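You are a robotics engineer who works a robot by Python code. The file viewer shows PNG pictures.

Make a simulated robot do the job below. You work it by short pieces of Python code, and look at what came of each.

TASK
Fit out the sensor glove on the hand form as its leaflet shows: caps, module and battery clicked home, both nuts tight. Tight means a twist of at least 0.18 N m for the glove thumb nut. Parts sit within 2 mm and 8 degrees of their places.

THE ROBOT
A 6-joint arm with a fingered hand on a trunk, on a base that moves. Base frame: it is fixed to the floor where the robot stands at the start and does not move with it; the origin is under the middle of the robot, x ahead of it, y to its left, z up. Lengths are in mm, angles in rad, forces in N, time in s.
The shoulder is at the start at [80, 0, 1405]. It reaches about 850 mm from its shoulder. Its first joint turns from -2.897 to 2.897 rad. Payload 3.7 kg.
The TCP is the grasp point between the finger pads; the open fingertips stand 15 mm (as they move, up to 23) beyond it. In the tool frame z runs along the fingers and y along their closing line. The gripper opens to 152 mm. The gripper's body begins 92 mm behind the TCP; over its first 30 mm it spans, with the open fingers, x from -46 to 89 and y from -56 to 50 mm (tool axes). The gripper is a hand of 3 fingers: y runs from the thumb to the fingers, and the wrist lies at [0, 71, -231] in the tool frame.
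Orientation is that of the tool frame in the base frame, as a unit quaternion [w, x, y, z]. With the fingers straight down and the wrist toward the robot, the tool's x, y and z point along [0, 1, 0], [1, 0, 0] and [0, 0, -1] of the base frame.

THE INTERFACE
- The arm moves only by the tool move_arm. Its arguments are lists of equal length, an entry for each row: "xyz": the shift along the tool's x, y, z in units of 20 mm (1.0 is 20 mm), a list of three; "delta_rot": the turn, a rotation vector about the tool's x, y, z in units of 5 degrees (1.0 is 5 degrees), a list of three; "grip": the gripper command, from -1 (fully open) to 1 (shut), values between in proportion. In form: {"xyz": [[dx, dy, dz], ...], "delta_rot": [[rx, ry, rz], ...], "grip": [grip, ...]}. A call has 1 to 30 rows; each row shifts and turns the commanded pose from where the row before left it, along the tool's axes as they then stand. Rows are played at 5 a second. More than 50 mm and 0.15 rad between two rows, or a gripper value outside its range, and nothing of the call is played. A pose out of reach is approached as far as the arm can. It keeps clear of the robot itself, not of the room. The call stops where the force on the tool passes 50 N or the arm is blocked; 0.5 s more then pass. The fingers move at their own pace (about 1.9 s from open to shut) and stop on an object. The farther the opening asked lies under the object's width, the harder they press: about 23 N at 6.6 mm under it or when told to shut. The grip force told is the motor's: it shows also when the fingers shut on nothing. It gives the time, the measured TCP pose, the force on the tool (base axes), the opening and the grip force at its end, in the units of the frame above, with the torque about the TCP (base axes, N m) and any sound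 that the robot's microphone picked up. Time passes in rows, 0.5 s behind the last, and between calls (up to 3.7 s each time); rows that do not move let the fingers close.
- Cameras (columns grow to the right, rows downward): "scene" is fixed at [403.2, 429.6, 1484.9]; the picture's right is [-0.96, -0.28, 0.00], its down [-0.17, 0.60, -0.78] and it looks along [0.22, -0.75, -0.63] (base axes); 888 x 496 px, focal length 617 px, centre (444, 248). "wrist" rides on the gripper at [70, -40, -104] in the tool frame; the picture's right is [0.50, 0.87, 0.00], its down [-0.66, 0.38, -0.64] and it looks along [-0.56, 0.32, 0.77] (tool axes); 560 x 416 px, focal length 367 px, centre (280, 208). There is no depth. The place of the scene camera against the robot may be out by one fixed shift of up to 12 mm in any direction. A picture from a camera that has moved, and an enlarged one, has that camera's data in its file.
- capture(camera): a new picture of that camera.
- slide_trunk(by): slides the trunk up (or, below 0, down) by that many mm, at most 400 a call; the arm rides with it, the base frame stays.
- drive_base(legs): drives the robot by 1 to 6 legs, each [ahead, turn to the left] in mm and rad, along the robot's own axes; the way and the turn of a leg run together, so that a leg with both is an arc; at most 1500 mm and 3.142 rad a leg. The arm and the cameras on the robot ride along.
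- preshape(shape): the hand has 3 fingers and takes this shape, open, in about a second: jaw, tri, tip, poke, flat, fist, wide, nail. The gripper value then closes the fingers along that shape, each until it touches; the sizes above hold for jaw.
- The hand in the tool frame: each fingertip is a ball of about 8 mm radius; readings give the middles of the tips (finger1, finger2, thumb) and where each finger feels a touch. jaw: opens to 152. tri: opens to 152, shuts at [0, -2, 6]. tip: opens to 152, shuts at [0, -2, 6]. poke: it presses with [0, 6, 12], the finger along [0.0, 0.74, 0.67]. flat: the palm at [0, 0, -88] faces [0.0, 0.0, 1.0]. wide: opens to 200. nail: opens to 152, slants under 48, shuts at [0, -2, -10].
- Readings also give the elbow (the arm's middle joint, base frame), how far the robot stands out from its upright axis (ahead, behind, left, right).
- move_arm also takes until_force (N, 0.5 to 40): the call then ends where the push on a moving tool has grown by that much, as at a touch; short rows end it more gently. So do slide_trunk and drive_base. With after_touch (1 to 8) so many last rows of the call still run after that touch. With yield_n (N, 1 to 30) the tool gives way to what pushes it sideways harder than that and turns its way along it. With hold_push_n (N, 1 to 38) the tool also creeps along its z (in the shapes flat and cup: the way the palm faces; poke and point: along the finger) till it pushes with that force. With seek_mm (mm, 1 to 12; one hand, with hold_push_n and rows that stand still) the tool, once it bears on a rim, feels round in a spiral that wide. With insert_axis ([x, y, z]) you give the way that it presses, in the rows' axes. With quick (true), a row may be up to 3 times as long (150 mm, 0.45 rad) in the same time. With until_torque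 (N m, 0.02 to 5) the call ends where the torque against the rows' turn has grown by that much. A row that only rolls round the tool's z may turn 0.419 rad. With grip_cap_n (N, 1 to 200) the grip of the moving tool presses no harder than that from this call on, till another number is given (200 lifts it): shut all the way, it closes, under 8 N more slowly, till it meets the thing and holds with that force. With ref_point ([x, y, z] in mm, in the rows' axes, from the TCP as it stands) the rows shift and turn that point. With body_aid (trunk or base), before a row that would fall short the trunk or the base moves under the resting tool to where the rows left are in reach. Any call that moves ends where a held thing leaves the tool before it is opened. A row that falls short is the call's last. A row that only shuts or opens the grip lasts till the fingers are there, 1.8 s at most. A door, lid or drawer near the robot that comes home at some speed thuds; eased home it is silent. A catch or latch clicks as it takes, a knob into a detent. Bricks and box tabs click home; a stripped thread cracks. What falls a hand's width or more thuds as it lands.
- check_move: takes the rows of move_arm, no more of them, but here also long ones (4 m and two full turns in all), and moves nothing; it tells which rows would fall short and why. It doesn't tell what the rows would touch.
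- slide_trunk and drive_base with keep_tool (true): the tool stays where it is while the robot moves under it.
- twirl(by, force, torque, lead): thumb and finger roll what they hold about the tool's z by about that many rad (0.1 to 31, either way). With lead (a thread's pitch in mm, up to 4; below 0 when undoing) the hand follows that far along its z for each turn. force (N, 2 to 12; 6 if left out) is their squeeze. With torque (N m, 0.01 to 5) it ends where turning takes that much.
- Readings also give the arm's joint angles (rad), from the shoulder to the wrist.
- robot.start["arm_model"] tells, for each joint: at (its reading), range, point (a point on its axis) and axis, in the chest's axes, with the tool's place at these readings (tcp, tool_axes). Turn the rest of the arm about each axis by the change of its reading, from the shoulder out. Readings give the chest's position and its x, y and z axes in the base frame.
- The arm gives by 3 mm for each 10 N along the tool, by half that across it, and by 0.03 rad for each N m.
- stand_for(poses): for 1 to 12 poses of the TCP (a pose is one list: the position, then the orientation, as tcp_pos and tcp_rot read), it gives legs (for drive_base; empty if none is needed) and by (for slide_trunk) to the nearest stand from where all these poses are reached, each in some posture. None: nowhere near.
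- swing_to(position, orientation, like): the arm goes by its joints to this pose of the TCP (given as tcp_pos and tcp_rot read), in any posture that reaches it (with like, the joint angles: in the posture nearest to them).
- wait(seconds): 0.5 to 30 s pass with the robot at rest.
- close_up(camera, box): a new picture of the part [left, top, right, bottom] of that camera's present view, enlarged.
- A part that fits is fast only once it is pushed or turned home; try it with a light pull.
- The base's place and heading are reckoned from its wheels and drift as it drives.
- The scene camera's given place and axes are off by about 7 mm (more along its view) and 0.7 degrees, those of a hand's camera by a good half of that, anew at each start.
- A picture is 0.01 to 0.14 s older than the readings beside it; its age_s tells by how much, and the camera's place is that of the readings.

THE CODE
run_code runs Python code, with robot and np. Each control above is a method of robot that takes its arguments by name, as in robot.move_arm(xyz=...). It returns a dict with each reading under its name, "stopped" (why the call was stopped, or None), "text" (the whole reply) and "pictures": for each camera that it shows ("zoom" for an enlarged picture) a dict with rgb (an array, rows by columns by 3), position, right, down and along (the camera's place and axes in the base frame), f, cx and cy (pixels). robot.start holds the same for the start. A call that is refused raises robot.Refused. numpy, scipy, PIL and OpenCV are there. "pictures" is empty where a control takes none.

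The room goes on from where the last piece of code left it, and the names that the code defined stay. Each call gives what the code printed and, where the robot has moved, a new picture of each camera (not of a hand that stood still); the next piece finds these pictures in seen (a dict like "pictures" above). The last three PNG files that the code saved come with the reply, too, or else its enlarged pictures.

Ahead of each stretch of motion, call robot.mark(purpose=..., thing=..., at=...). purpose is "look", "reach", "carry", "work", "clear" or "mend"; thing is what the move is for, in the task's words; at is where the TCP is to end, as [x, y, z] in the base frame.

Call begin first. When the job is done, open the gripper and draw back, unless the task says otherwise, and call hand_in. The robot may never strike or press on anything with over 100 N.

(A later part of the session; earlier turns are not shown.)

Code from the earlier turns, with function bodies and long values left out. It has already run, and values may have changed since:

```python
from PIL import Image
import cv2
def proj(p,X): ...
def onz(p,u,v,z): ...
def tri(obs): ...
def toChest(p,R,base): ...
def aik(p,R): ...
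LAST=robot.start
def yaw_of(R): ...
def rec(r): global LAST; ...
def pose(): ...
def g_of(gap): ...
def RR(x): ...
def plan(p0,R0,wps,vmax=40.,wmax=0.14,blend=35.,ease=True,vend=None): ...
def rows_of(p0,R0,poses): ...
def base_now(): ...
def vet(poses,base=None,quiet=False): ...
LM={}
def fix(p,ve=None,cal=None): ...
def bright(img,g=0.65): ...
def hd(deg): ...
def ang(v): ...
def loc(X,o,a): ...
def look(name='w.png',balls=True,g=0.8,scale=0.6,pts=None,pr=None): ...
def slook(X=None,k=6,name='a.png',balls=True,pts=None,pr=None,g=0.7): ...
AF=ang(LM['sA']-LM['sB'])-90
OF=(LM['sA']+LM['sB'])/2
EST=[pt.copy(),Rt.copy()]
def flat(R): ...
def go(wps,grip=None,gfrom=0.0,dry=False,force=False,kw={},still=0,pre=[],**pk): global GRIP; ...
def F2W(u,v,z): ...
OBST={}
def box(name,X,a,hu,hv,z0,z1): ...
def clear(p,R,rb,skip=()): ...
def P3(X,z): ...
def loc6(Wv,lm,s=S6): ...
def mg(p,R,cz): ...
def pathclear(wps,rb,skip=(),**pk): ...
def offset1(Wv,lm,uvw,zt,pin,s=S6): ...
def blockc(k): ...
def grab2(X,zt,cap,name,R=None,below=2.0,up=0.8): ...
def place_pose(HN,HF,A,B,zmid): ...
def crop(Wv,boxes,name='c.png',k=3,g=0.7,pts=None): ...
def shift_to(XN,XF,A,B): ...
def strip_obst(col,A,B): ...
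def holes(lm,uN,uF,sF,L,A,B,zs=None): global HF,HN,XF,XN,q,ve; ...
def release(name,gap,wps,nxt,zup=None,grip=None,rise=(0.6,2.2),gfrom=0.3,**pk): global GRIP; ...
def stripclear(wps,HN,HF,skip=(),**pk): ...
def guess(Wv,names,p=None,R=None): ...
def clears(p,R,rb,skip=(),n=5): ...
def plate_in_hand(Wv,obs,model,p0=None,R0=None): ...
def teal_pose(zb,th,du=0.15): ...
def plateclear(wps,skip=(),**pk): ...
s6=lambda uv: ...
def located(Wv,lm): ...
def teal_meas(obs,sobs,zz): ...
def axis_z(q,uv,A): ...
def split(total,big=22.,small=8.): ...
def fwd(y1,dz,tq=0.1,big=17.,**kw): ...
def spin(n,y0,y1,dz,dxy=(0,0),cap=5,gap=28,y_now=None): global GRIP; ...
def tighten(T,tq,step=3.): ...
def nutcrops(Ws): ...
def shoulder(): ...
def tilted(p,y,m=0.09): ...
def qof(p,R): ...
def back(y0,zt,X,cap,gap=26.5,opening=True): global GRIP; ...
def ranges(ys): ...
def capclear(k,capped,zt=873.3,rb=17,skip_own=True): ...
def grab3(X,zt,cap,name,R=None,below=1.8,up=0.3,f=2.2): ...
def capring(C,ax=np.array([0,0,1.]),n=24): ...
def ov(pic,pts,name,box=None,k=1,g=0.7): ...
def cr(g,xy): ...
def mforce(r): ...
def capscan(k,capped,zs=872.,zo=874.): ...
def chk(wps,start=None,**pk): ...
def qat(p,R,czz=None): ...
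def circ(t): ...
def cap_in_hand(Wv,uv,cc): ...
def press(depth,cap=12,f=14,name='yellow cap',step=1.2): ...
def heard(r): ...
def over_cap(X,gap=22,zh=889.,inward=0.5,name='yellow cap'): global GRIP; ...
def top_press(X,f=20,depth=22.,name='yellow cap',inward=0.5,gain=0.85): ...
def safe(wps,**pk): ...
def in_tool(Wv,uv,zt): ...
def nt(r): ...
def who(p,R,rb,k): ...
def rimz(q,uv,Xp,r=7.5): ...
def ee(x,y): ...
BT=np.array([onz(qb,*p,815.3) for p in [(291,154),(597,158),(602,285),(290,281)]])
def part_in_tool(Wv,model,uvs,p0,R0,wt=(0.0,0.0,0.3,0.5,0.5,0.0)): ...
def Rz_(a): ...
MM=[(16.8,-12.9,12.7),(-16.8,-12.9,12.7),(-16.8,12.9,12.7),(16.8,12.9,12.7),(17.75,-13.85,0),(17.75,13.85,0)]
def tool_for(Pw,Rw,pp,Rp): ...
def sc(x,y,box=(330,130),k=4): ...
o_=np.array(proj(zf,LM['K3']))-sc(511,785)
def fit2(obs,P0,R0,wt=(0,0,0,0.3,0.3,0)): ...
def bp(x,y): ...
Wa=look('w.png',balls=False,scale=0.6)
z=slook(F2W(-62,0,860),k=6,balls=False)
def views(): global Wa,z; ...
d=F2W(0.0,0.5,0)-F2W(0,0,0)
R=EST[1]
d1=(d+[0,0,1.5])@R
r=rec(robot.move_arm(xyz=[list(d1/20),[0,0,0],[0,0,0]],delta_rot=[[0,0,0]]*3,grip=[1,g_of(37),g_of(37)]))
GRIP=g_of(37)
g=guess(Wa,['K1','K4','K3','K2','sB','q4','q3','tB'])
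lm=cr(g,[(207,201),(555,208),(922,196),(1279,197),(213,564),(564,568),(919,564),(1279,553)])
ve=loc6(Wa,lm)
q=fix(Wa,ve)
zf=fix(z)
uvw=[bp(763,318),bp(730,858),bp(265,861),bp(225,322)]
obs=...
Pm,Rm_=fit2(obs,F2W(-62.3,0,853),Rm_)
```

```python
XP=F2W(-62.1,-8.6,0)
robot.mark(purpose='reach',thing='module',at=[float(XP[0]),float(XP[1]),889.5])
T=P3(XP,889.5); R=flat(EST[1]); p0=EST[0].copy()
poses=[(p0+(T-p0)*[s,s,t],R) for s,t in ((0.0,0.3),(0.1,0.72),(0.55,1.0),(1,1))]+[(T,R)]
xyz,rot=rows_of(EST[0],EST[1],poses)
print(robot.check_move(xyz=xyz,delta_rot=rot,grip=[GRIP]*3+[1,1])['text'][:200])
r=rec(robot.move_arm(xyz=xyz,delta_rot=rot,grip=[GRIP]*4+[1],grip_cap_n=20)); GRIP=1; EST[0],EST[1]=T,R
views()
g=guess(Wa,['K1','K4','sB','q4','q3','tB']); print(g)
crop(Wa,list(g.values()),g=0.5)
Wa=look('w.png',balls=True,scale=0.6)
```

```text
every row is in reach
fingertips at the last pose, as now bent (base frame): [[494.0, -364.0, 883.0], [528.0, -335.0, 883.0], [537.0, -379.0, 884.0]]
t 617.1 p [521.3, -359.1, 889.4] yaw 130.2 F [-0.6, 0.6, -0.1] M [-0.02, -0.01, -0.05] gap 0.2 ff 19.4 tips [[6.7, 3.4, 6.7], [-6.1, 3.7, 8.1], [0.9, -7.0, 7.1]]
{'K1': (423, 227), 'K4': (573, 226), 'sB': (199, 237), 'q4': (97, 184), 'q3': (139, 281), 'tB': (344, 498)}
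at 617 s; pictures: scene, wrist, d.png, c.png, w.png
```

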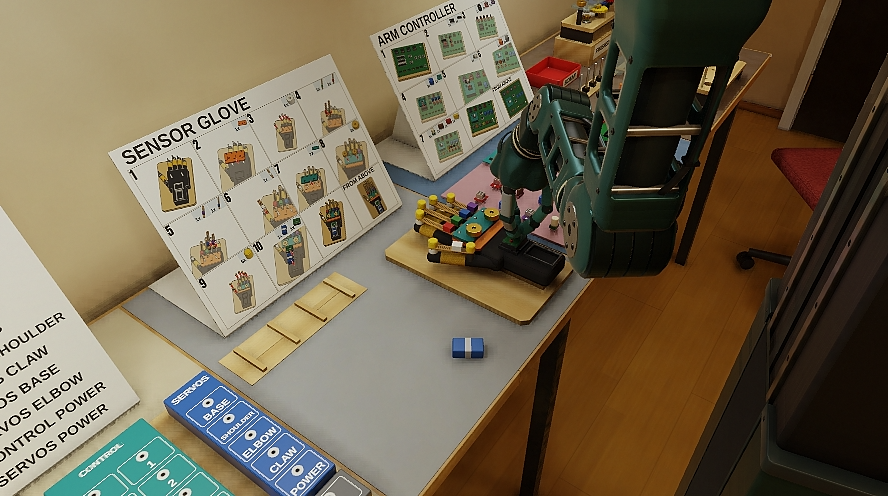

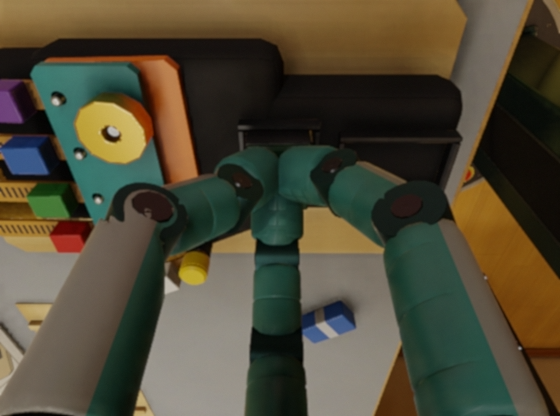

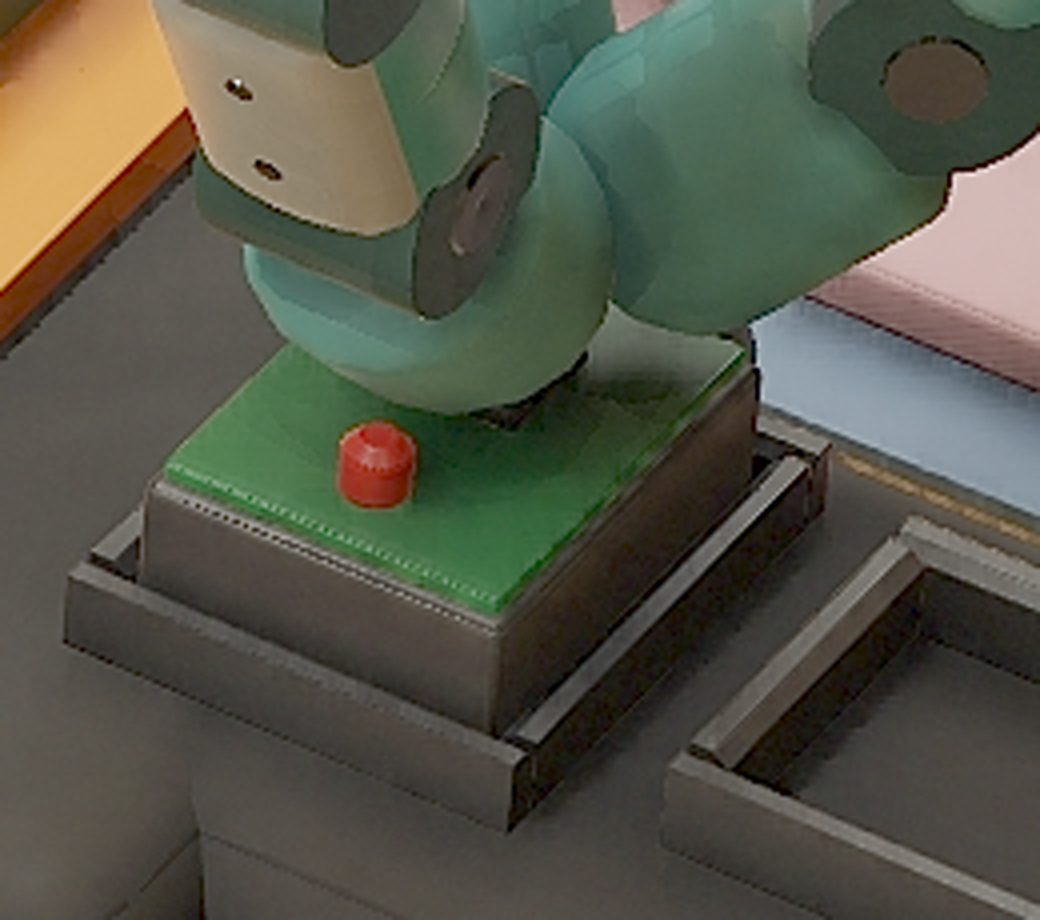

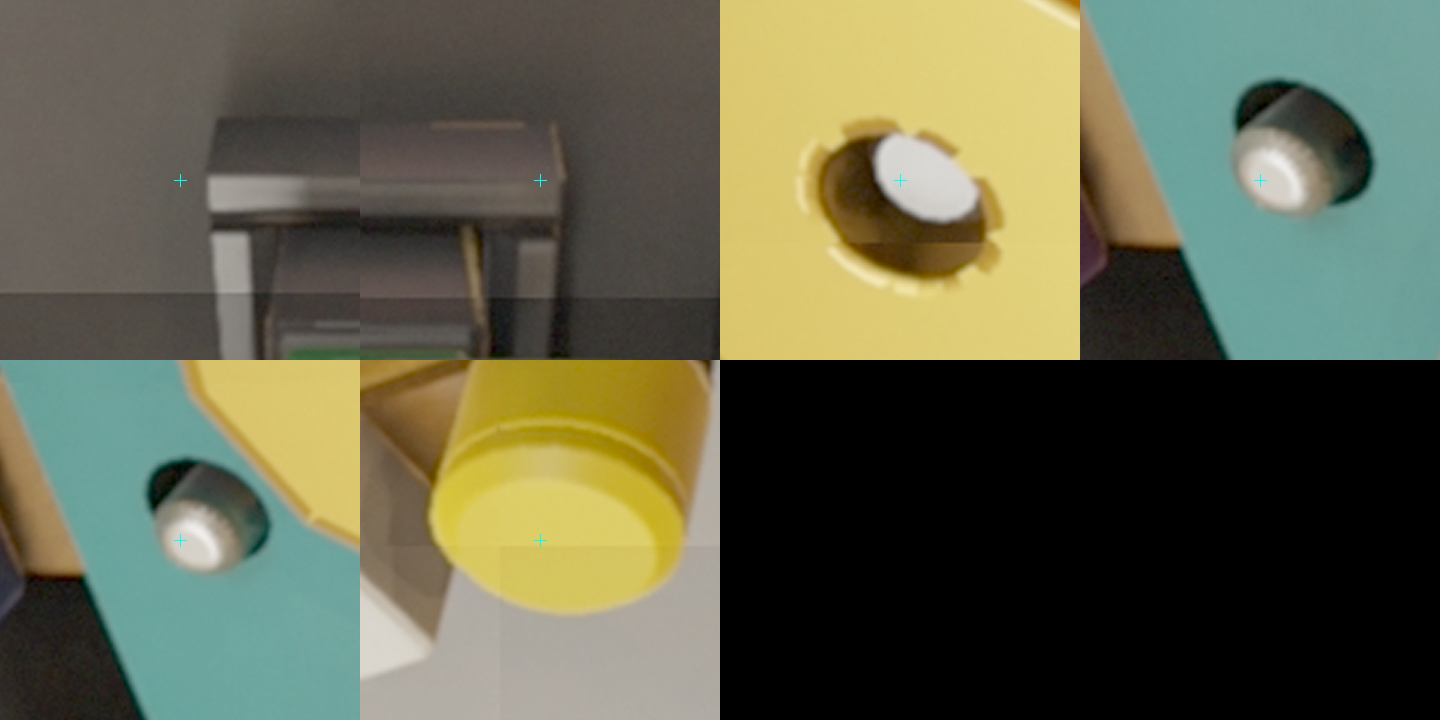

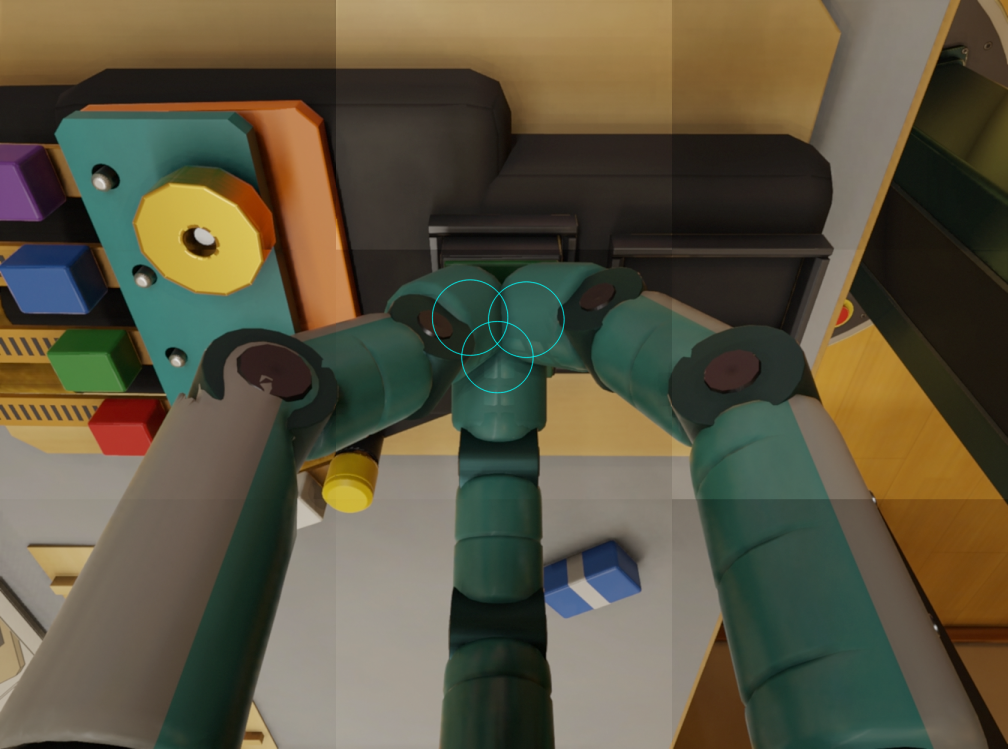

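```python
lm=cr(g,[(208,178),(565,183),(927,177),(1274,181),(194,546),(556,538)])
ve=loc6(Wa,lm); print(loc(EST[0],OF,AF))
def top_press2(X,zc,f=22,depth=20.,name='module',inward=0.5,gain=0.85):
    """zc: TCP height at contact"""
    robot.mark(purpose='work',thing=name,at=[float(X[0]),float(X[1]),zc-2])
    u=P3(shoulder()-X,0); u/=np.linalg.norm(u)
    dw=P3(X+inward*u-EST[0],0)*gain; d=dw@EST[1]; print('shift',dw)
    h=max(0.5,EST[0][2]-(zc+1.5))
    n=int((depth-2.5)/1.8); xyz=[[d[0]/20,d[1]/20,h/20]]+[[0,0,1.8/20]]*n
    r=rec(robot.move_arm(xyz=xyz,delta_rot=[[0,0,0]]*len(xyz),grip=[1]*len(xyz),until_force=f))
    EST[0]=EST[0]+dw
    if r['stopped']: EST[0]=P3(EST[0],(r['tcp_pos'][2]+pose()[0][2])/2)
    else: EST[0]=EST[0]-[0,0,h+1.8*n]
    print(heard(r)); return r
XP=F2W(-62.0,-7.2,0)
r=top_press2(XP,883.3,f=22,depth=20)
print(r['text'][:900])
views()
```

```text
locate worst px 2.0
tool [ 521.87 -359.17  888.94] yaw 130.49 [-0.01 -0.12] | est was [-1.12  0.05  0.56] 130.48 [0. 0.]
[-61.02  -8.28 888.94]
shift [-0.65  1.53  0.  ]
t 619.5 p [521.6, -357.6, 883.3] yaw 130.5 F [0.5, -0.6, 3.6] M [0.0, -0.01, -0.04] gap 0.2 ff 19.9 tips [[6.5, 2.9, 4.8], [-5.4, 3.0, 7.5], [-0.5, -5.7, 6.6]]
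   > heard: snap
   > stopped in row 9: the force on the tool changed by as much as was asked; the commanded pose now lies on the row's line, as far along as the tool got
['heard: snap']
time: 619.5
tcp_pos: [521.6, -357.6, 883.3]
tcp_rot: [0.0, -0.346, 0.938, -0.006]
force: [0.5, -0.6, 3.6]
moment: [0.0, -0.01, -0.04]
finger_gap: 0.2
finger_force: 19.9
shape: tip
fingertips: [[6.5, 2.9, 4.8], [-5.4, 3.0, 7.5], [-0.5, -5.7, 6.6]]
joint angles: [1.117, -0.019, 0.0, 1.644, 0.283, -0.97, 2.693]
elbow: [386.8, -53.1, 1133.3]
joints allow a turn about the tool's z of: [0.175, -1.92]
trunk travel left (down, up): [-837.0, 3.0]
robot x, y, heading: [295.2, -16.8, -0.113]
stands out: [313.0, 268.0, 304.0, 419.0]
chest position: [298.5, -17.1, 1475.3]
chest axes: [[0.9934, -0.115, 0.0005], [0.115, 0.9934, -0.0004], [-0.0004, 0.0004, 1.0]]
heard: snap
stopped in row 9: the force on the tool changed by as much as was asked; the commanded pose now lies on the row's line, as far along as the tool got
at 620 s; pictures: scene, wrist, a.png, b.png, d.png
```

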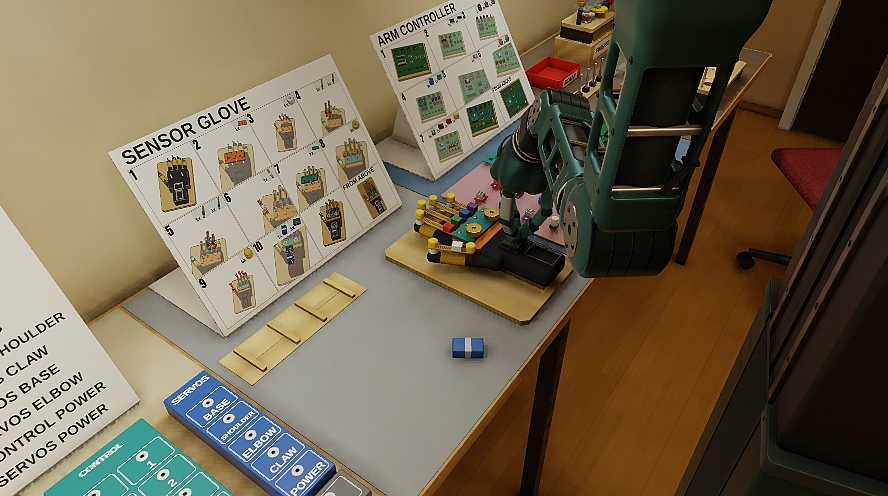

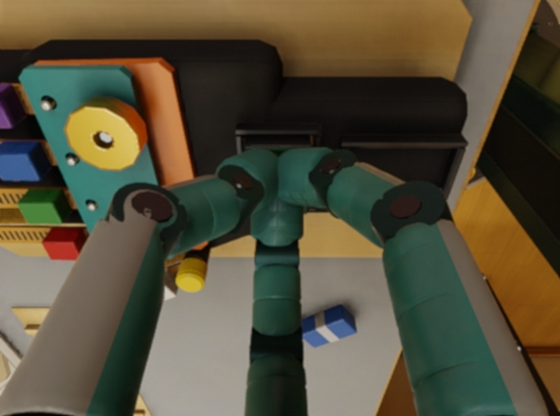

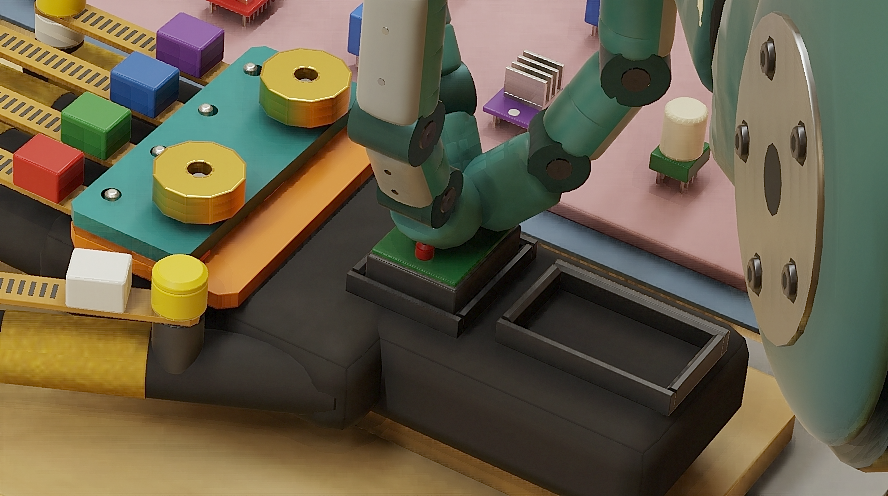

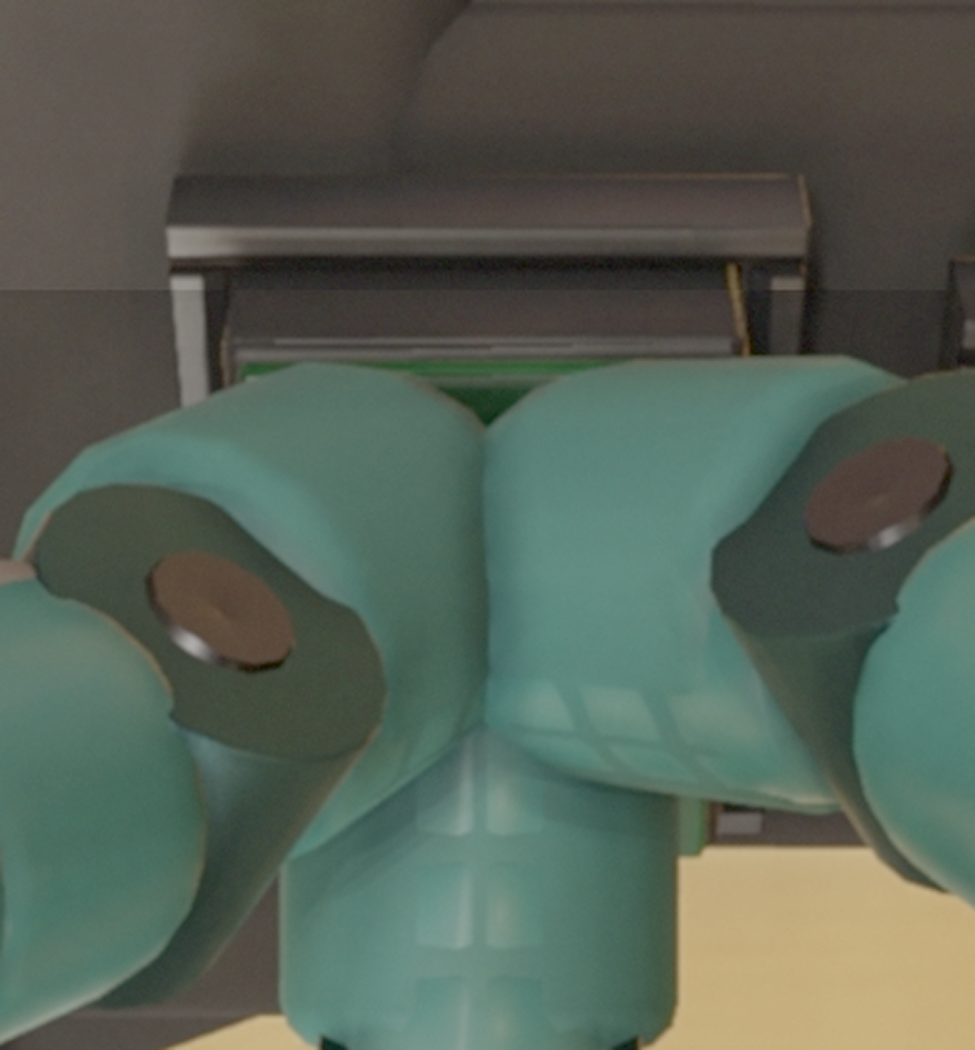

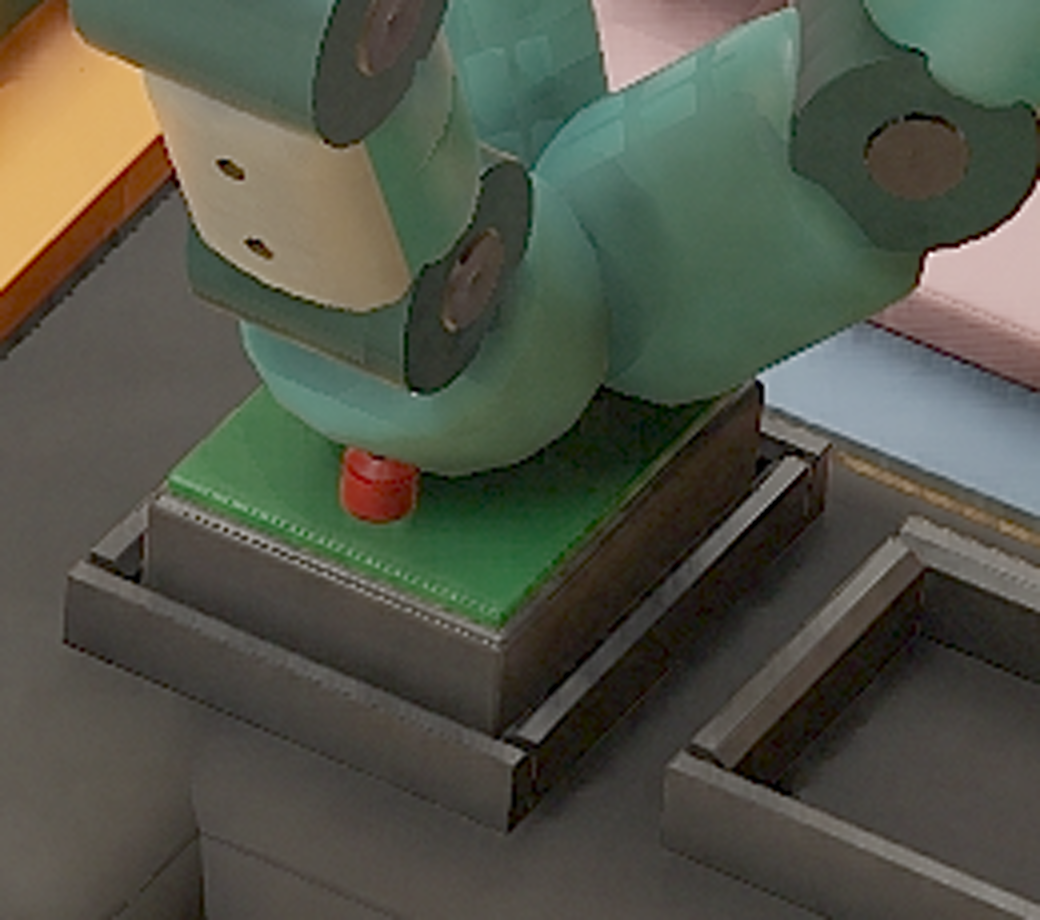

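```python
zS=z; WS=Wa
ov(z,[], 'd.png', box=(480,245,750,425),k=5,g=0.45)
o=cv2.resize(bright(Wa['rgb'],0.45)[380:660,980:1440],None,fx=3,fy=3,interpolation=cv2.INTER_CUBIC); Image.fromarray(o).save('b.png')
g=guess(Wa,['K1','K4','sB','q4','q3','q2','tB']); print(g)
crop(Wa,list(g.values()),g=0.5)
print({k:np.round(loc(LM[k],OF,AF),2) for k in LM if k[0]=='J'})
print(BT)
```

```text
{'K1': (420, 234), 'K4': (576, 232), 'sB': (186, 245), 'q4': (80, 190), 'q3': (125, 290), 'q2': (163, 372), 'tB': (339, 511)}
{'J2': array([-88.5 ,  16.65, 858.39]), 'J1': array([-90.03, -15.85, 857.31]), 'J3': array([-143.37,   17.13,  857.31])}
[[ 573.2  -158.52  815.3 ]
 [ 530.39 -170.45  815.3 ]
 [ 524.   -146.98  815.3 ]
 [ 566.71 -135.04  815.3 ]]
at 620 s; pictures: d.png, b.png, c.png
```

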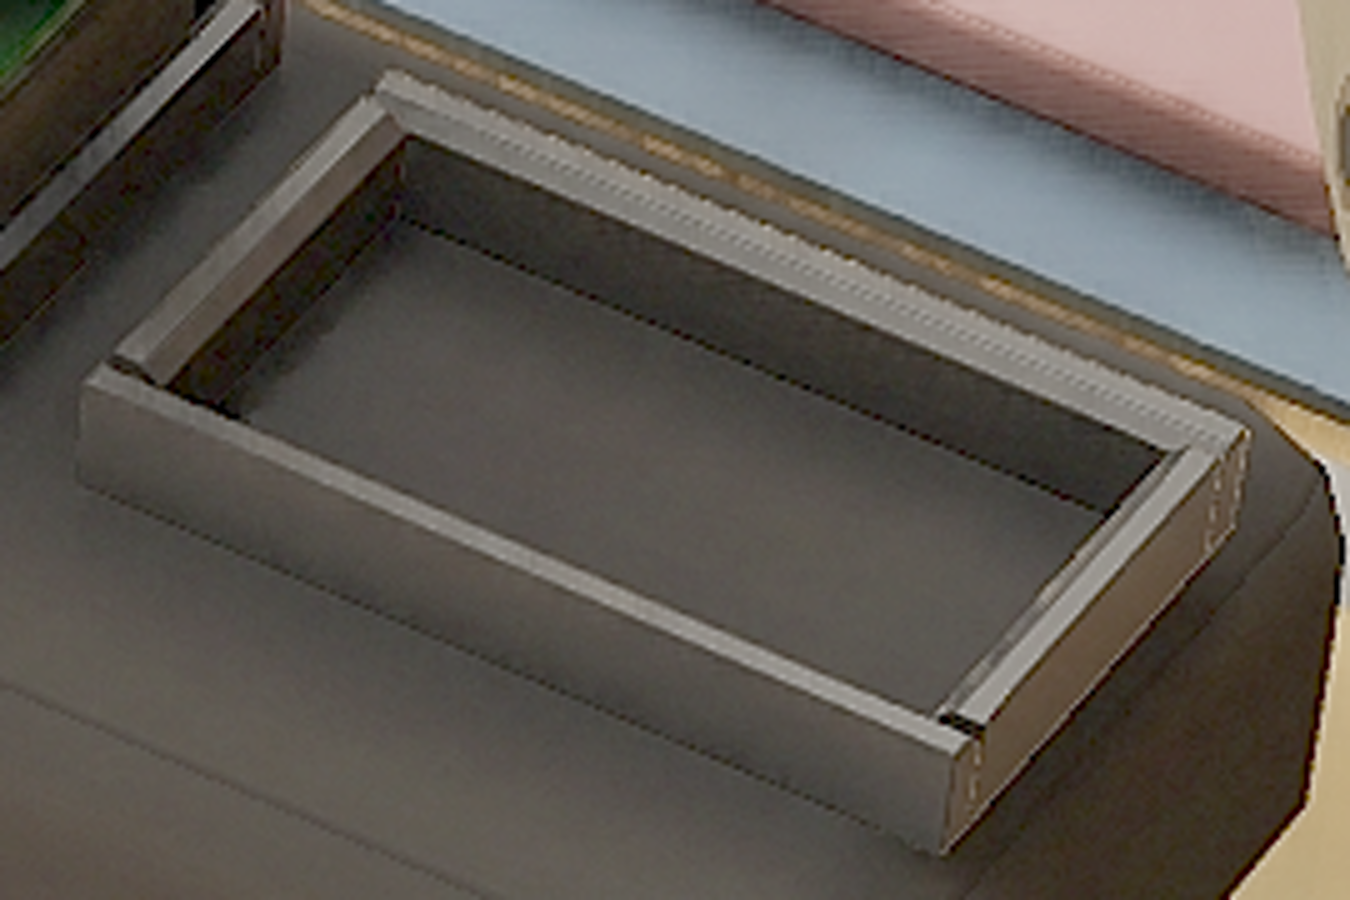

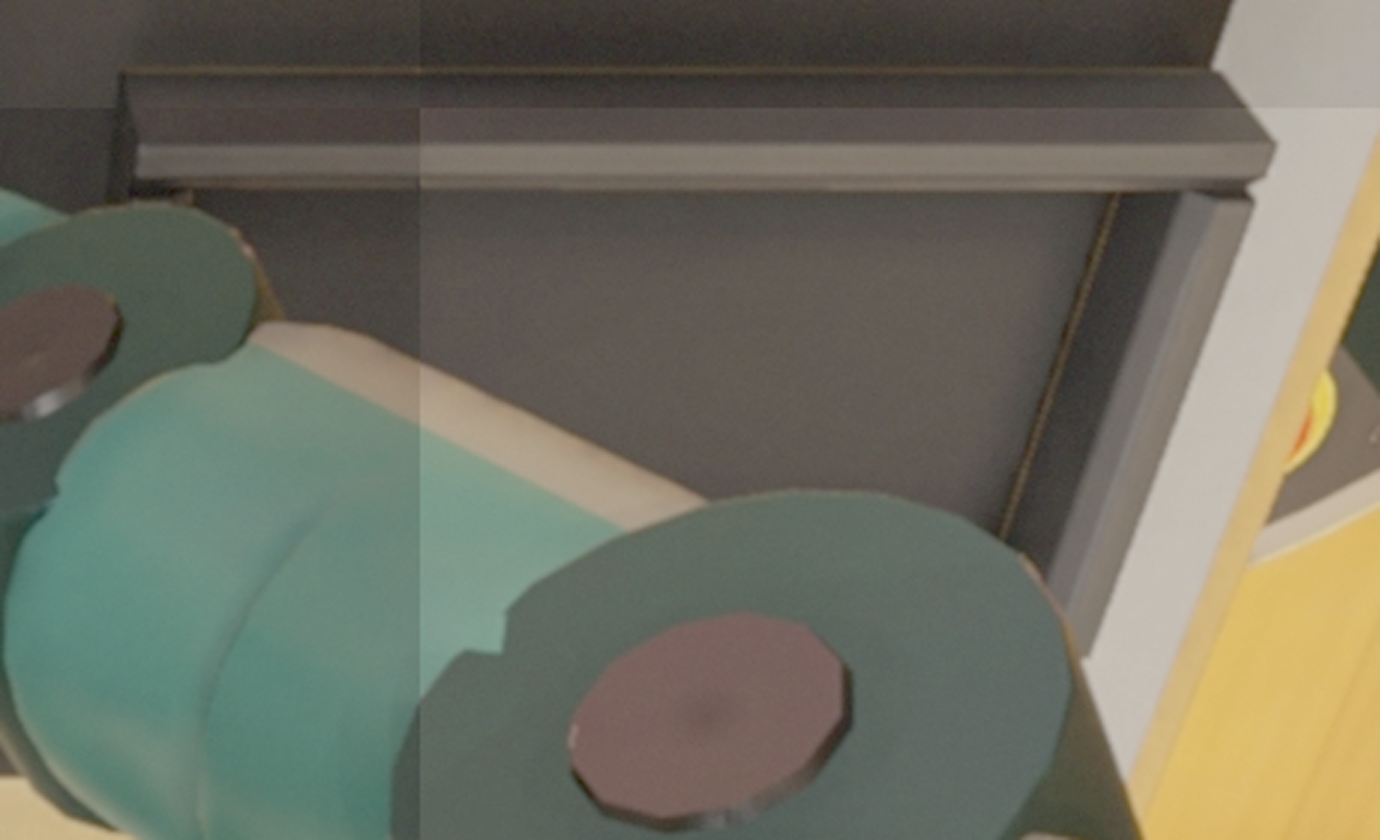

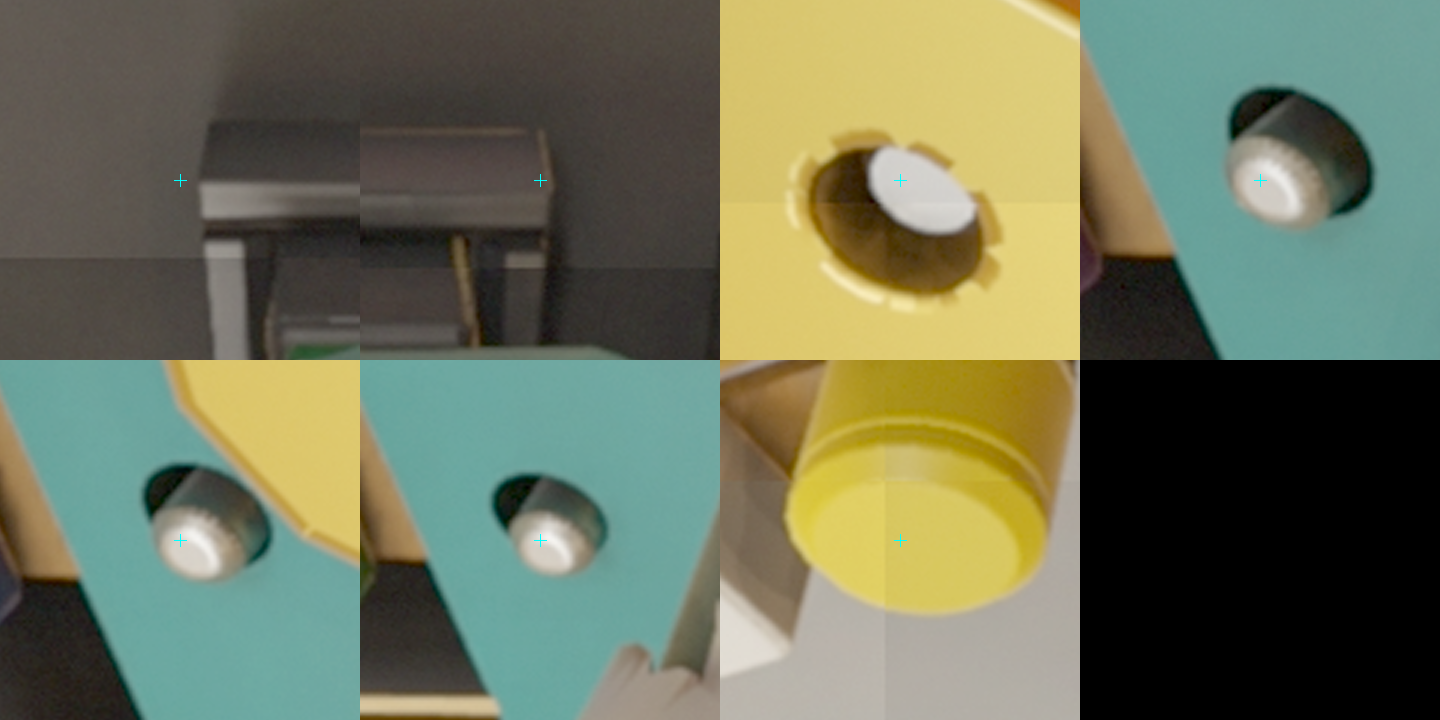

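```python
lm=cr(g,[(200,183),(553,192),(922,190),(1268,189),(191,553),(546,552),(915,538)])
ve=loc6(WS,lm); qS=fix(WS,ve); zf=fix(zS)
for k,xy in [('K2',(68,577)),('K3',(514,765)),('K4',(832,447))]:
    print(k, sc(*xy)-np.array(proj(zf,LM[k])))
o2=-np.mean([sc(*xy)-np.array(proj(zf,LM[k])) for k,xy in [('K2',(68,577)),('K3',(514,765)),('K4',(832,447))]],0); print(o2,o_)
s2=lambda x,y: sc(x,y,(480,245),5)+o2
w2=lambda x,y: np.array([980+(x+0.5)/3,380+(y+0.5)/3])
for nm,xy in [('J2',(84,385)),('J1',(389,70)),('J4',(1250,428)),('J3',(952,756))]:
    print(nm,'scene on z',loc(onz(zf,s2(*xy),857.4),OF,AF))
for nm,xy,xs in [('J1',(140,146),(389,70)),('J4',(1273,145),(1250,428))]:
    print(nm,'wrist on z',loc(onz(qS,w2(*xy),857.4),OF,AF),'tri',loc(tri([(qS,w2(*xy)),(zf,s2(*xs))])[0],OF,AF))
for nm,xy in [('b1',(123,70)),('b4',(1210,68))]: print(nm,loc(onz(qS,w2(*xy),851.0),OF,AF))
```

```text
locate worst px 2.5
tool [ 521.89 -358.16  883.04] yaw 130.50 [-0.11  0.19] | est was [-0.67  0.51  0.28] 130.49 [-0.   -0.06]
K2 [-0.48  1.41]
K3 [-0.31  2.13]
K4 [-1.59  1.95]
[ 0.79 -1.83] [-0.14 -1.73]
Traceback (most recent call last):
  File "code325", line 9, in <module>
    print(nm,'scene on z',loc(onz(zf,s2(*xy),857.4),OF,AF))
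                              ~~~^^^^^^^^^^^^^^^^^^
TypeError: onz() missing 1 required positional argument: 'z'
at 620 s; pictures: none, as the robot has not moved
```

```python
for nm,xy in [('J2',(84,385)),('J1',(389,70)),('J4',(1250,428)),('J3',(952,756))]:
    print(nm,'scene on z',loc(onz(zf,*s2(*xy),857.4),OF,AF))
for nm,xy,xs in [('J1',(140,146),(389,70)),('J4',(1273,145),(1250,428))]:
    print(nm,'wrist on z',loc(onz(qS,*w2(*xy),857.4),OF,AF),'tri',loc(tri([(qS,w2(*xy)),(zf,s2(*xs))])[0],OF,AF))
for nm,xy in [('b1',(123,70)),('b4',(1210,68))]: print(nm,loc(onz(qS,*w2(*xy),851.0),OF,AF))
for nm,xy in [('K2',(68,577)),('K3',(514,765)),('K4',(832,447))]: print(nm,loc(onz(zf,*(sc(*xy)+o2),857.4),OF,AF))
print(OBST.keys() if isinstance(OBST,dict) else len(OBST))
```

```text
J2 scene on z [-87.86  15.49 857.4 ]
J1 scene on z [-87.83 -17.63 857.4 ]
J4 scene on z [-139.71  -17.52  857.4 ]
J3 scene on z [-139.47   15.54  857.4 ]
J1 wrist on z [-88.74 -15.39 857.4 ] tri [-88.5  -16.14 858.68]
J4 wrist on z [-140.82  -15.33  857.4 ] tri [-140.2   -16.06  858.6 ]
b1 [-88.74 -15.79 851.  ]
b4 [-140.22  -15.79  851.  ]
K2 [-44.99  21.46 857.4 ]
K3 [-79.47  21.17 857.4 ]
K4 [-79.76 -21.11 857.4 ]
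dict_keys(['leaflet', 'board', 'palm', 'cuff', 'oplate', 'sock1', 'sock2', 'fpI', 'fpM', 'fpR', 'fpL', 'fT', 'pI', 'postpI', 'pM', 'postpM', 'pR', 'postpR', 'pL', 'postpL', 'pT', 'postpT', 'pB', 'postpB', 'sA', 'sB', 'op0', 'op1', 'op2', 'op3', 'batt', 'spT', 'spM', 'pink', 'leaf2', 'pinkparts', 'spR', 'spI', 'spL', 'strip_red', 'block_red', 'strip_green', 'block_green', 'strip_blue', 'block_blue', 'strip_purple', 'block_purple', 'strip_white', 'block_white', 'tealp', 'nutB', 'nutA', 'cappT', 'cappR', 'cappL', 'cappI', 'cappM', 'cappB'])
at 620 s; pictures: none, as the robot has not moved
```

```python
for k,(u,v) in dict(J1=(-88.55,-16.15),J2=(-88.55,16.8),J3=(-140.25,16.8),J4=(-140.25,-16.15)).items(): LM[k]=F2W(u,v,858.6)
for nm,xy in [('J2',(84,385)),('J1',(389,70)),('J4',(1250,428)),('J3',(952,756))]:
    print(nm,'scene on z',loc(onz(zf,*s2(*xy),858.6),OF,AF))
print(OBST['sock2'],OBST['sock1'])
Bc=BT.mean(0); print(Bc, ang(BT[0]-BT[1]), ang(BT[3]-BT[2]))
cz=LAST['chest_position'][2] if 'chest_position' in LAST else 1475.8
for sk in (0,4,8,12):
    Xp=P3(Bc+6.9*hd(195.6),819); Xs=F2W(-114.4-6.9,0.3,874)
    print(sk,'pick',mg(Xp,255.6-sk,cz),np.round(aik(*toChest(Xp,RR(255.6-sk),base_now())),2),'hover',mg(P3(Xp,850),255.6-sk,cz),'place',mg(Xs,220.8-sk,cz),np.round(aik(*toChest(Xs,RR(220.8-sk),base_now())),2),mg(P3(Xs,895),220.8-sk,cz))
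```

```text
J2 scene on z [-88.51  16.82 858.6 ]
J1 scene on z [-88.47 -16.23 858.6 ]
J4 scene on z [-140.26  -16.13  858.6 ]
J3 scene on z [-140.02   16.87  858.6 ]
('box', array([ 473.42, -333.55]), np.float64(-19.17501093845307), 26.5, 16.8, 851, 857.3) ('box', array([ 523.35, -350.87]), np.float64(-19.17501093845307), 17.5, 21.5, 851, 857.3)
[ 548.58 -152.75  815.3 ] 15.578768546176455 15.611703890757505
0 pick 0.18 [ 0.82 -0.12  0.    1.5   0.54 -1.83  0.91] hover 0.08 place 0.08 [ 1.35  0.17  0.    1.38  0.6  -1.93  1.07] 0.01
4 pick 0.21 [ 0.83 -0.13  0.    1.51  0.57 -1.8   0.96] hover 0.11 place 0.11 [ 1.36  0.16  0.    1.4   0.62 -1.9   1.12] 0.04
8 pick 0.24 [ 0.84 -0.14  0.    1.52  0.59 -1.77  1.01] hover 0.14 place 0.14 [ 1.37  0.14  0.    1.41  0.64 -1.87  1.18] 0.08
12 pick 0.27 [ 0.85 -0.15  0.    1.54  0.61 -1.73  1.06] hover 0.18 place 0.18 [ 1.38  0.13  0.    1.43  0.65 -1.83  1.24] 0.11
at 620 s; pictures: none, as the robot has not moved
```

```python
box('module',F2W(-62.1,0.2,0),AF,14,17.8,851,869.5); box('sock2',F2W(-114.4,0.3,0),AF,26,16.6,851,858.6)
AB=15.6; sk=6.
Xp=Bc+6.9*P3(hd(AB+180),0)-1.2*P3(hd(AB+270),0); yp=AB+240-sk
p0=EST[0].copy()
wps=[(p0+[0,4,19],134),(np.array([533,-235,897.]),205),(P3(Xp,846),yp)]
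print(Xp,yp,safe(wps)); print(pathclear(wps,9,skip=('module',)), pathclear(wps[:],31,skip=('module',)))
P=plan(EST[0],EST[1],wps,vmax=40,wmax=0.14); vet(P)
for p,R in P: print(np.round(p),round(yaw_of(R)),clear(p,R,9),clear(p,R,31),mg(p,R,cz))
```

```text
[ 541.61 -153.45  815.3 ] 249.6 True
(14.5, 'batt', 148) (9.1, 'nutB', 1)
rows 17 min margin 0.14 at 16 max jump 0.15 q_end [ 0.84 -0.16  0.    1.65  0.59 -1.87  1.05]
[ 522. -355.  897.] 133 (11.7, 'module') (12.9, 'nutB') 0.35
[ 523. -345.  902.] 139 (16.7, 'module') (20.3, 'module') 0.47
[ 524. -332.  901.] 147 (16.1, 'module') (19.0, 'module') 0.62
[ 525. -318.  901.] 155 (15.8, 'module') (18.8, 'nutA') 0.75
[ 526. -305.  900.] 163 (18.6, 'module') (18.6, 'module') 0.7
[ 528. -292.  899.] 171 (25.6, 'module') (18.5, 'module') 0.63
[ 529. -279.  899.] 179 (33.3, 'palm') (21.2, 'module') 0.55
[ 530. -265.  898.] -173 (36.7, 'palm') (28.0, 'module') 0.47
[ 531. -252.  898.] -165 (43.2, 'palm') (33.1, 'palm') 0.4
[ 533. -239.  896.] -157 (51.6, 'palm') (36.8, 'palm') 0.33
[ 534. -225.  890.] -149 (58.6, 'palm') (42.0, 'palm') 0.27
[ 536. -210.  881.] -141 (57.7, 'board') (49.6, 'palm') 0.23
[ 537. -196.  872.] -134 (44.5, 'batt') (41.6, 'batt') 0.2
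[ 539. -181.  863.] -126 (32.1, 'batt') (31.9, 'batt') 0.17
[ 540. -167.  854.] -118 (22.9, 'batt') (22.9, 'batt') 0.15
[ 541. -157.  848.] -113 (16.9, 'batt') (19.1, 'batt') 0.14
[ 542. -153.  846.] -110 (14.5, 'batt') (19.0, 'batt') 0.14
at 620 s; pictures: scene, wrist
```

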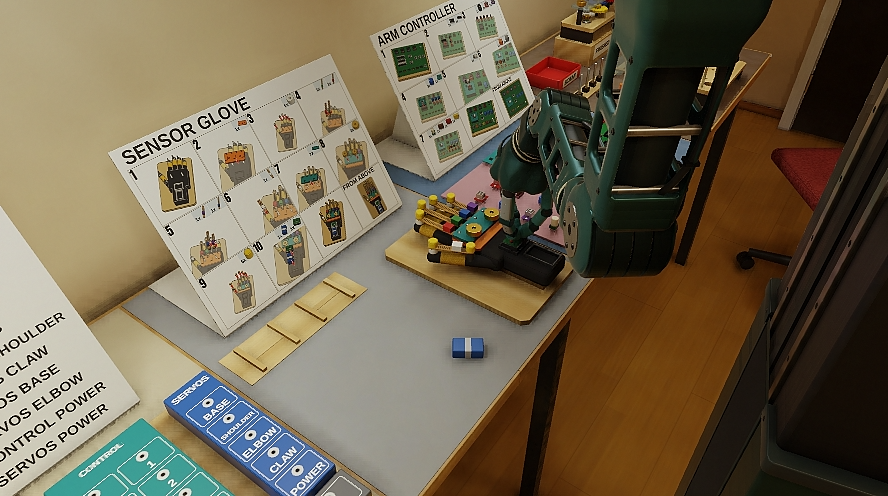

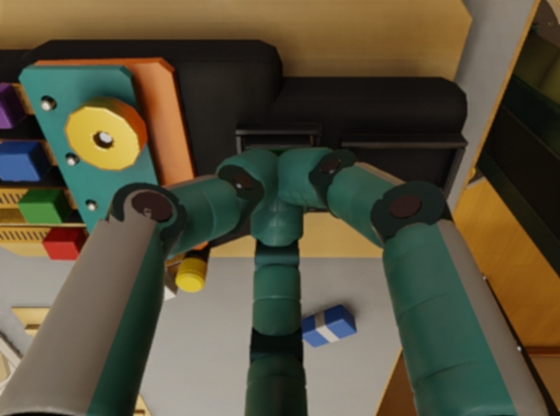

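```python
wps=[(p0+[0,3,19],133),(np.array([533,-235,895.]),205),(P3(Xp,840),yp)]
assert safe(wps)
robot.mark(purpose='reach',thing='battery',at=[float(Xp[0]),float(Xp[1]),819.])
r=go(wps,grip=g_of(45),gfrom=0.2,vmax=40,wmax=0.14)
Wa=look('w.png',balls=True,scale=0.6,pts=BT)
z=slook(Bc,k=6,balls=True,pts=BT)
```

```text
rows 17 min margin 0.16 at 16 max jump 0.15 q_end [ 0.84 -0.15  0.    1.62  0.59 -1.85  1.03]
t 623.4 p [540.5, -153.3, 837.5] yaw -110.6 F [0.2, -0.4, 0.0] M [-0.02, -0.01, -0.02] gap 45.6 ff 0.1 tips [[26.6, 14.5, 5.5], [-27.6, 15.4, 6.0], [-0.2, -31.2, 5.8]]
   read-est [-1.01  0.14 -3.49] [-0.57 -0.25 -0.21]
at 623 s; pictures: scene, wrist, w.png, a.png
```

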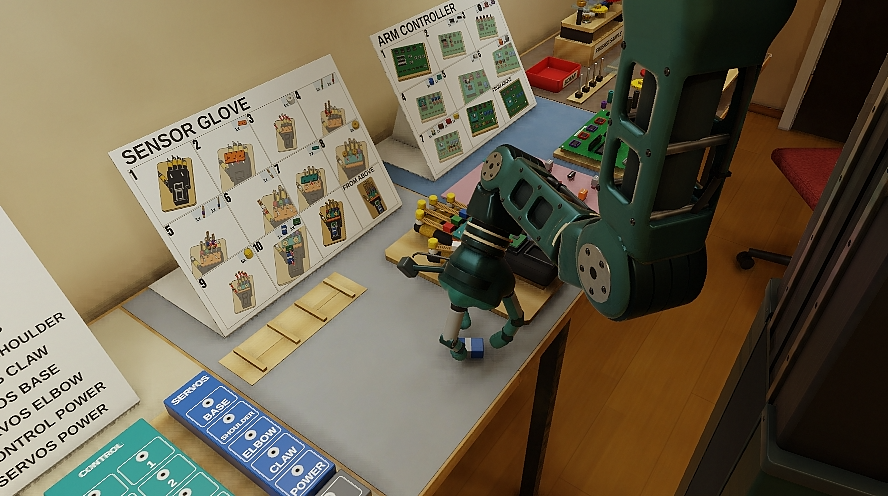

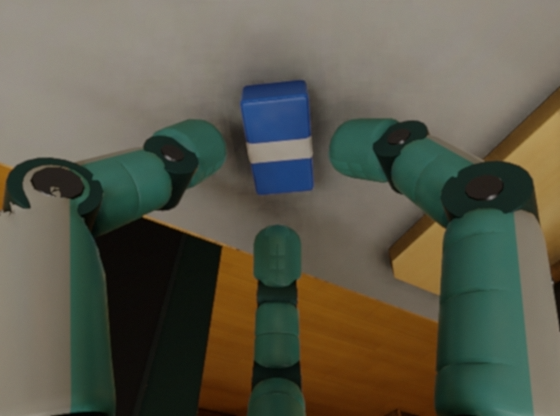

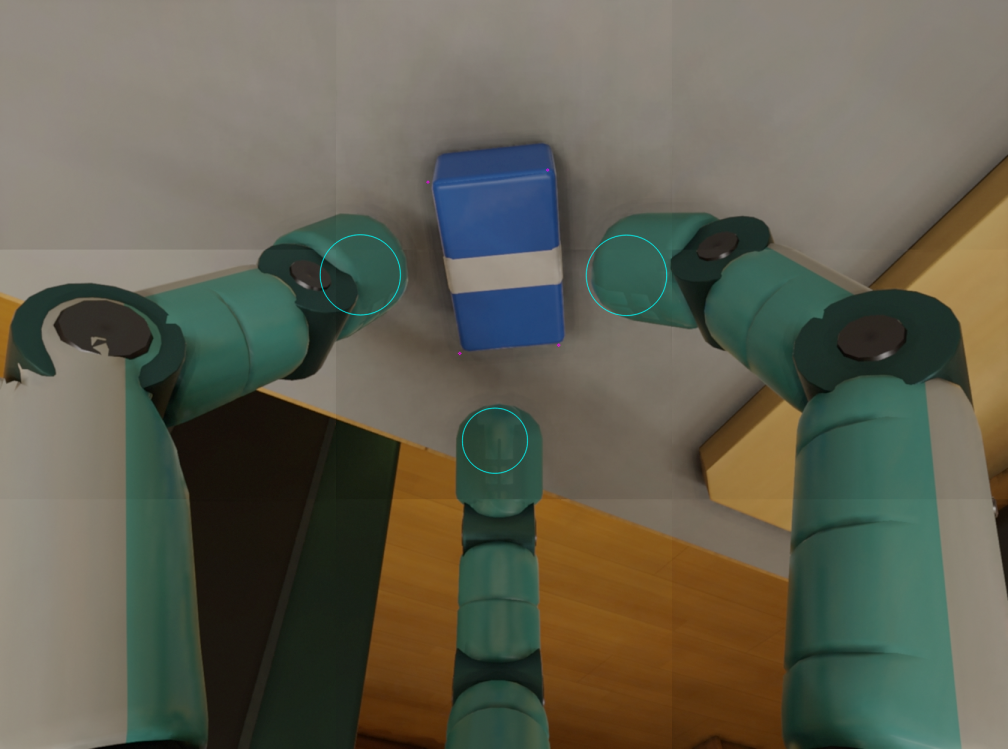

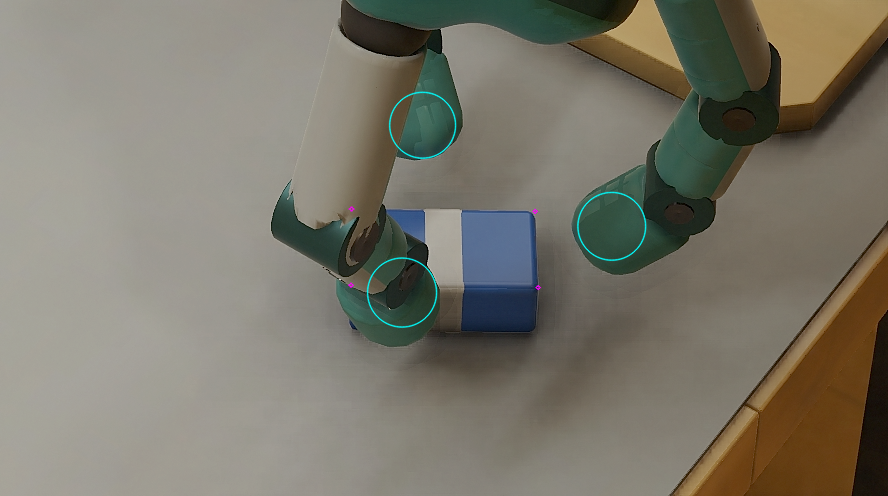

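```python
o=cv2.resize(bright(Wa['rgb'],0.6)[220:610,690:980],None,fx=3,fy=3,interpolation=cv2.INTER_CUBIC); Image.fromarray(o).save('b.png')
ov(z,[], 'd.png', box=(330,180,570,360),k=4,g=0.6);
```

```text
at 623 s; pictures: b.png, d.png
```

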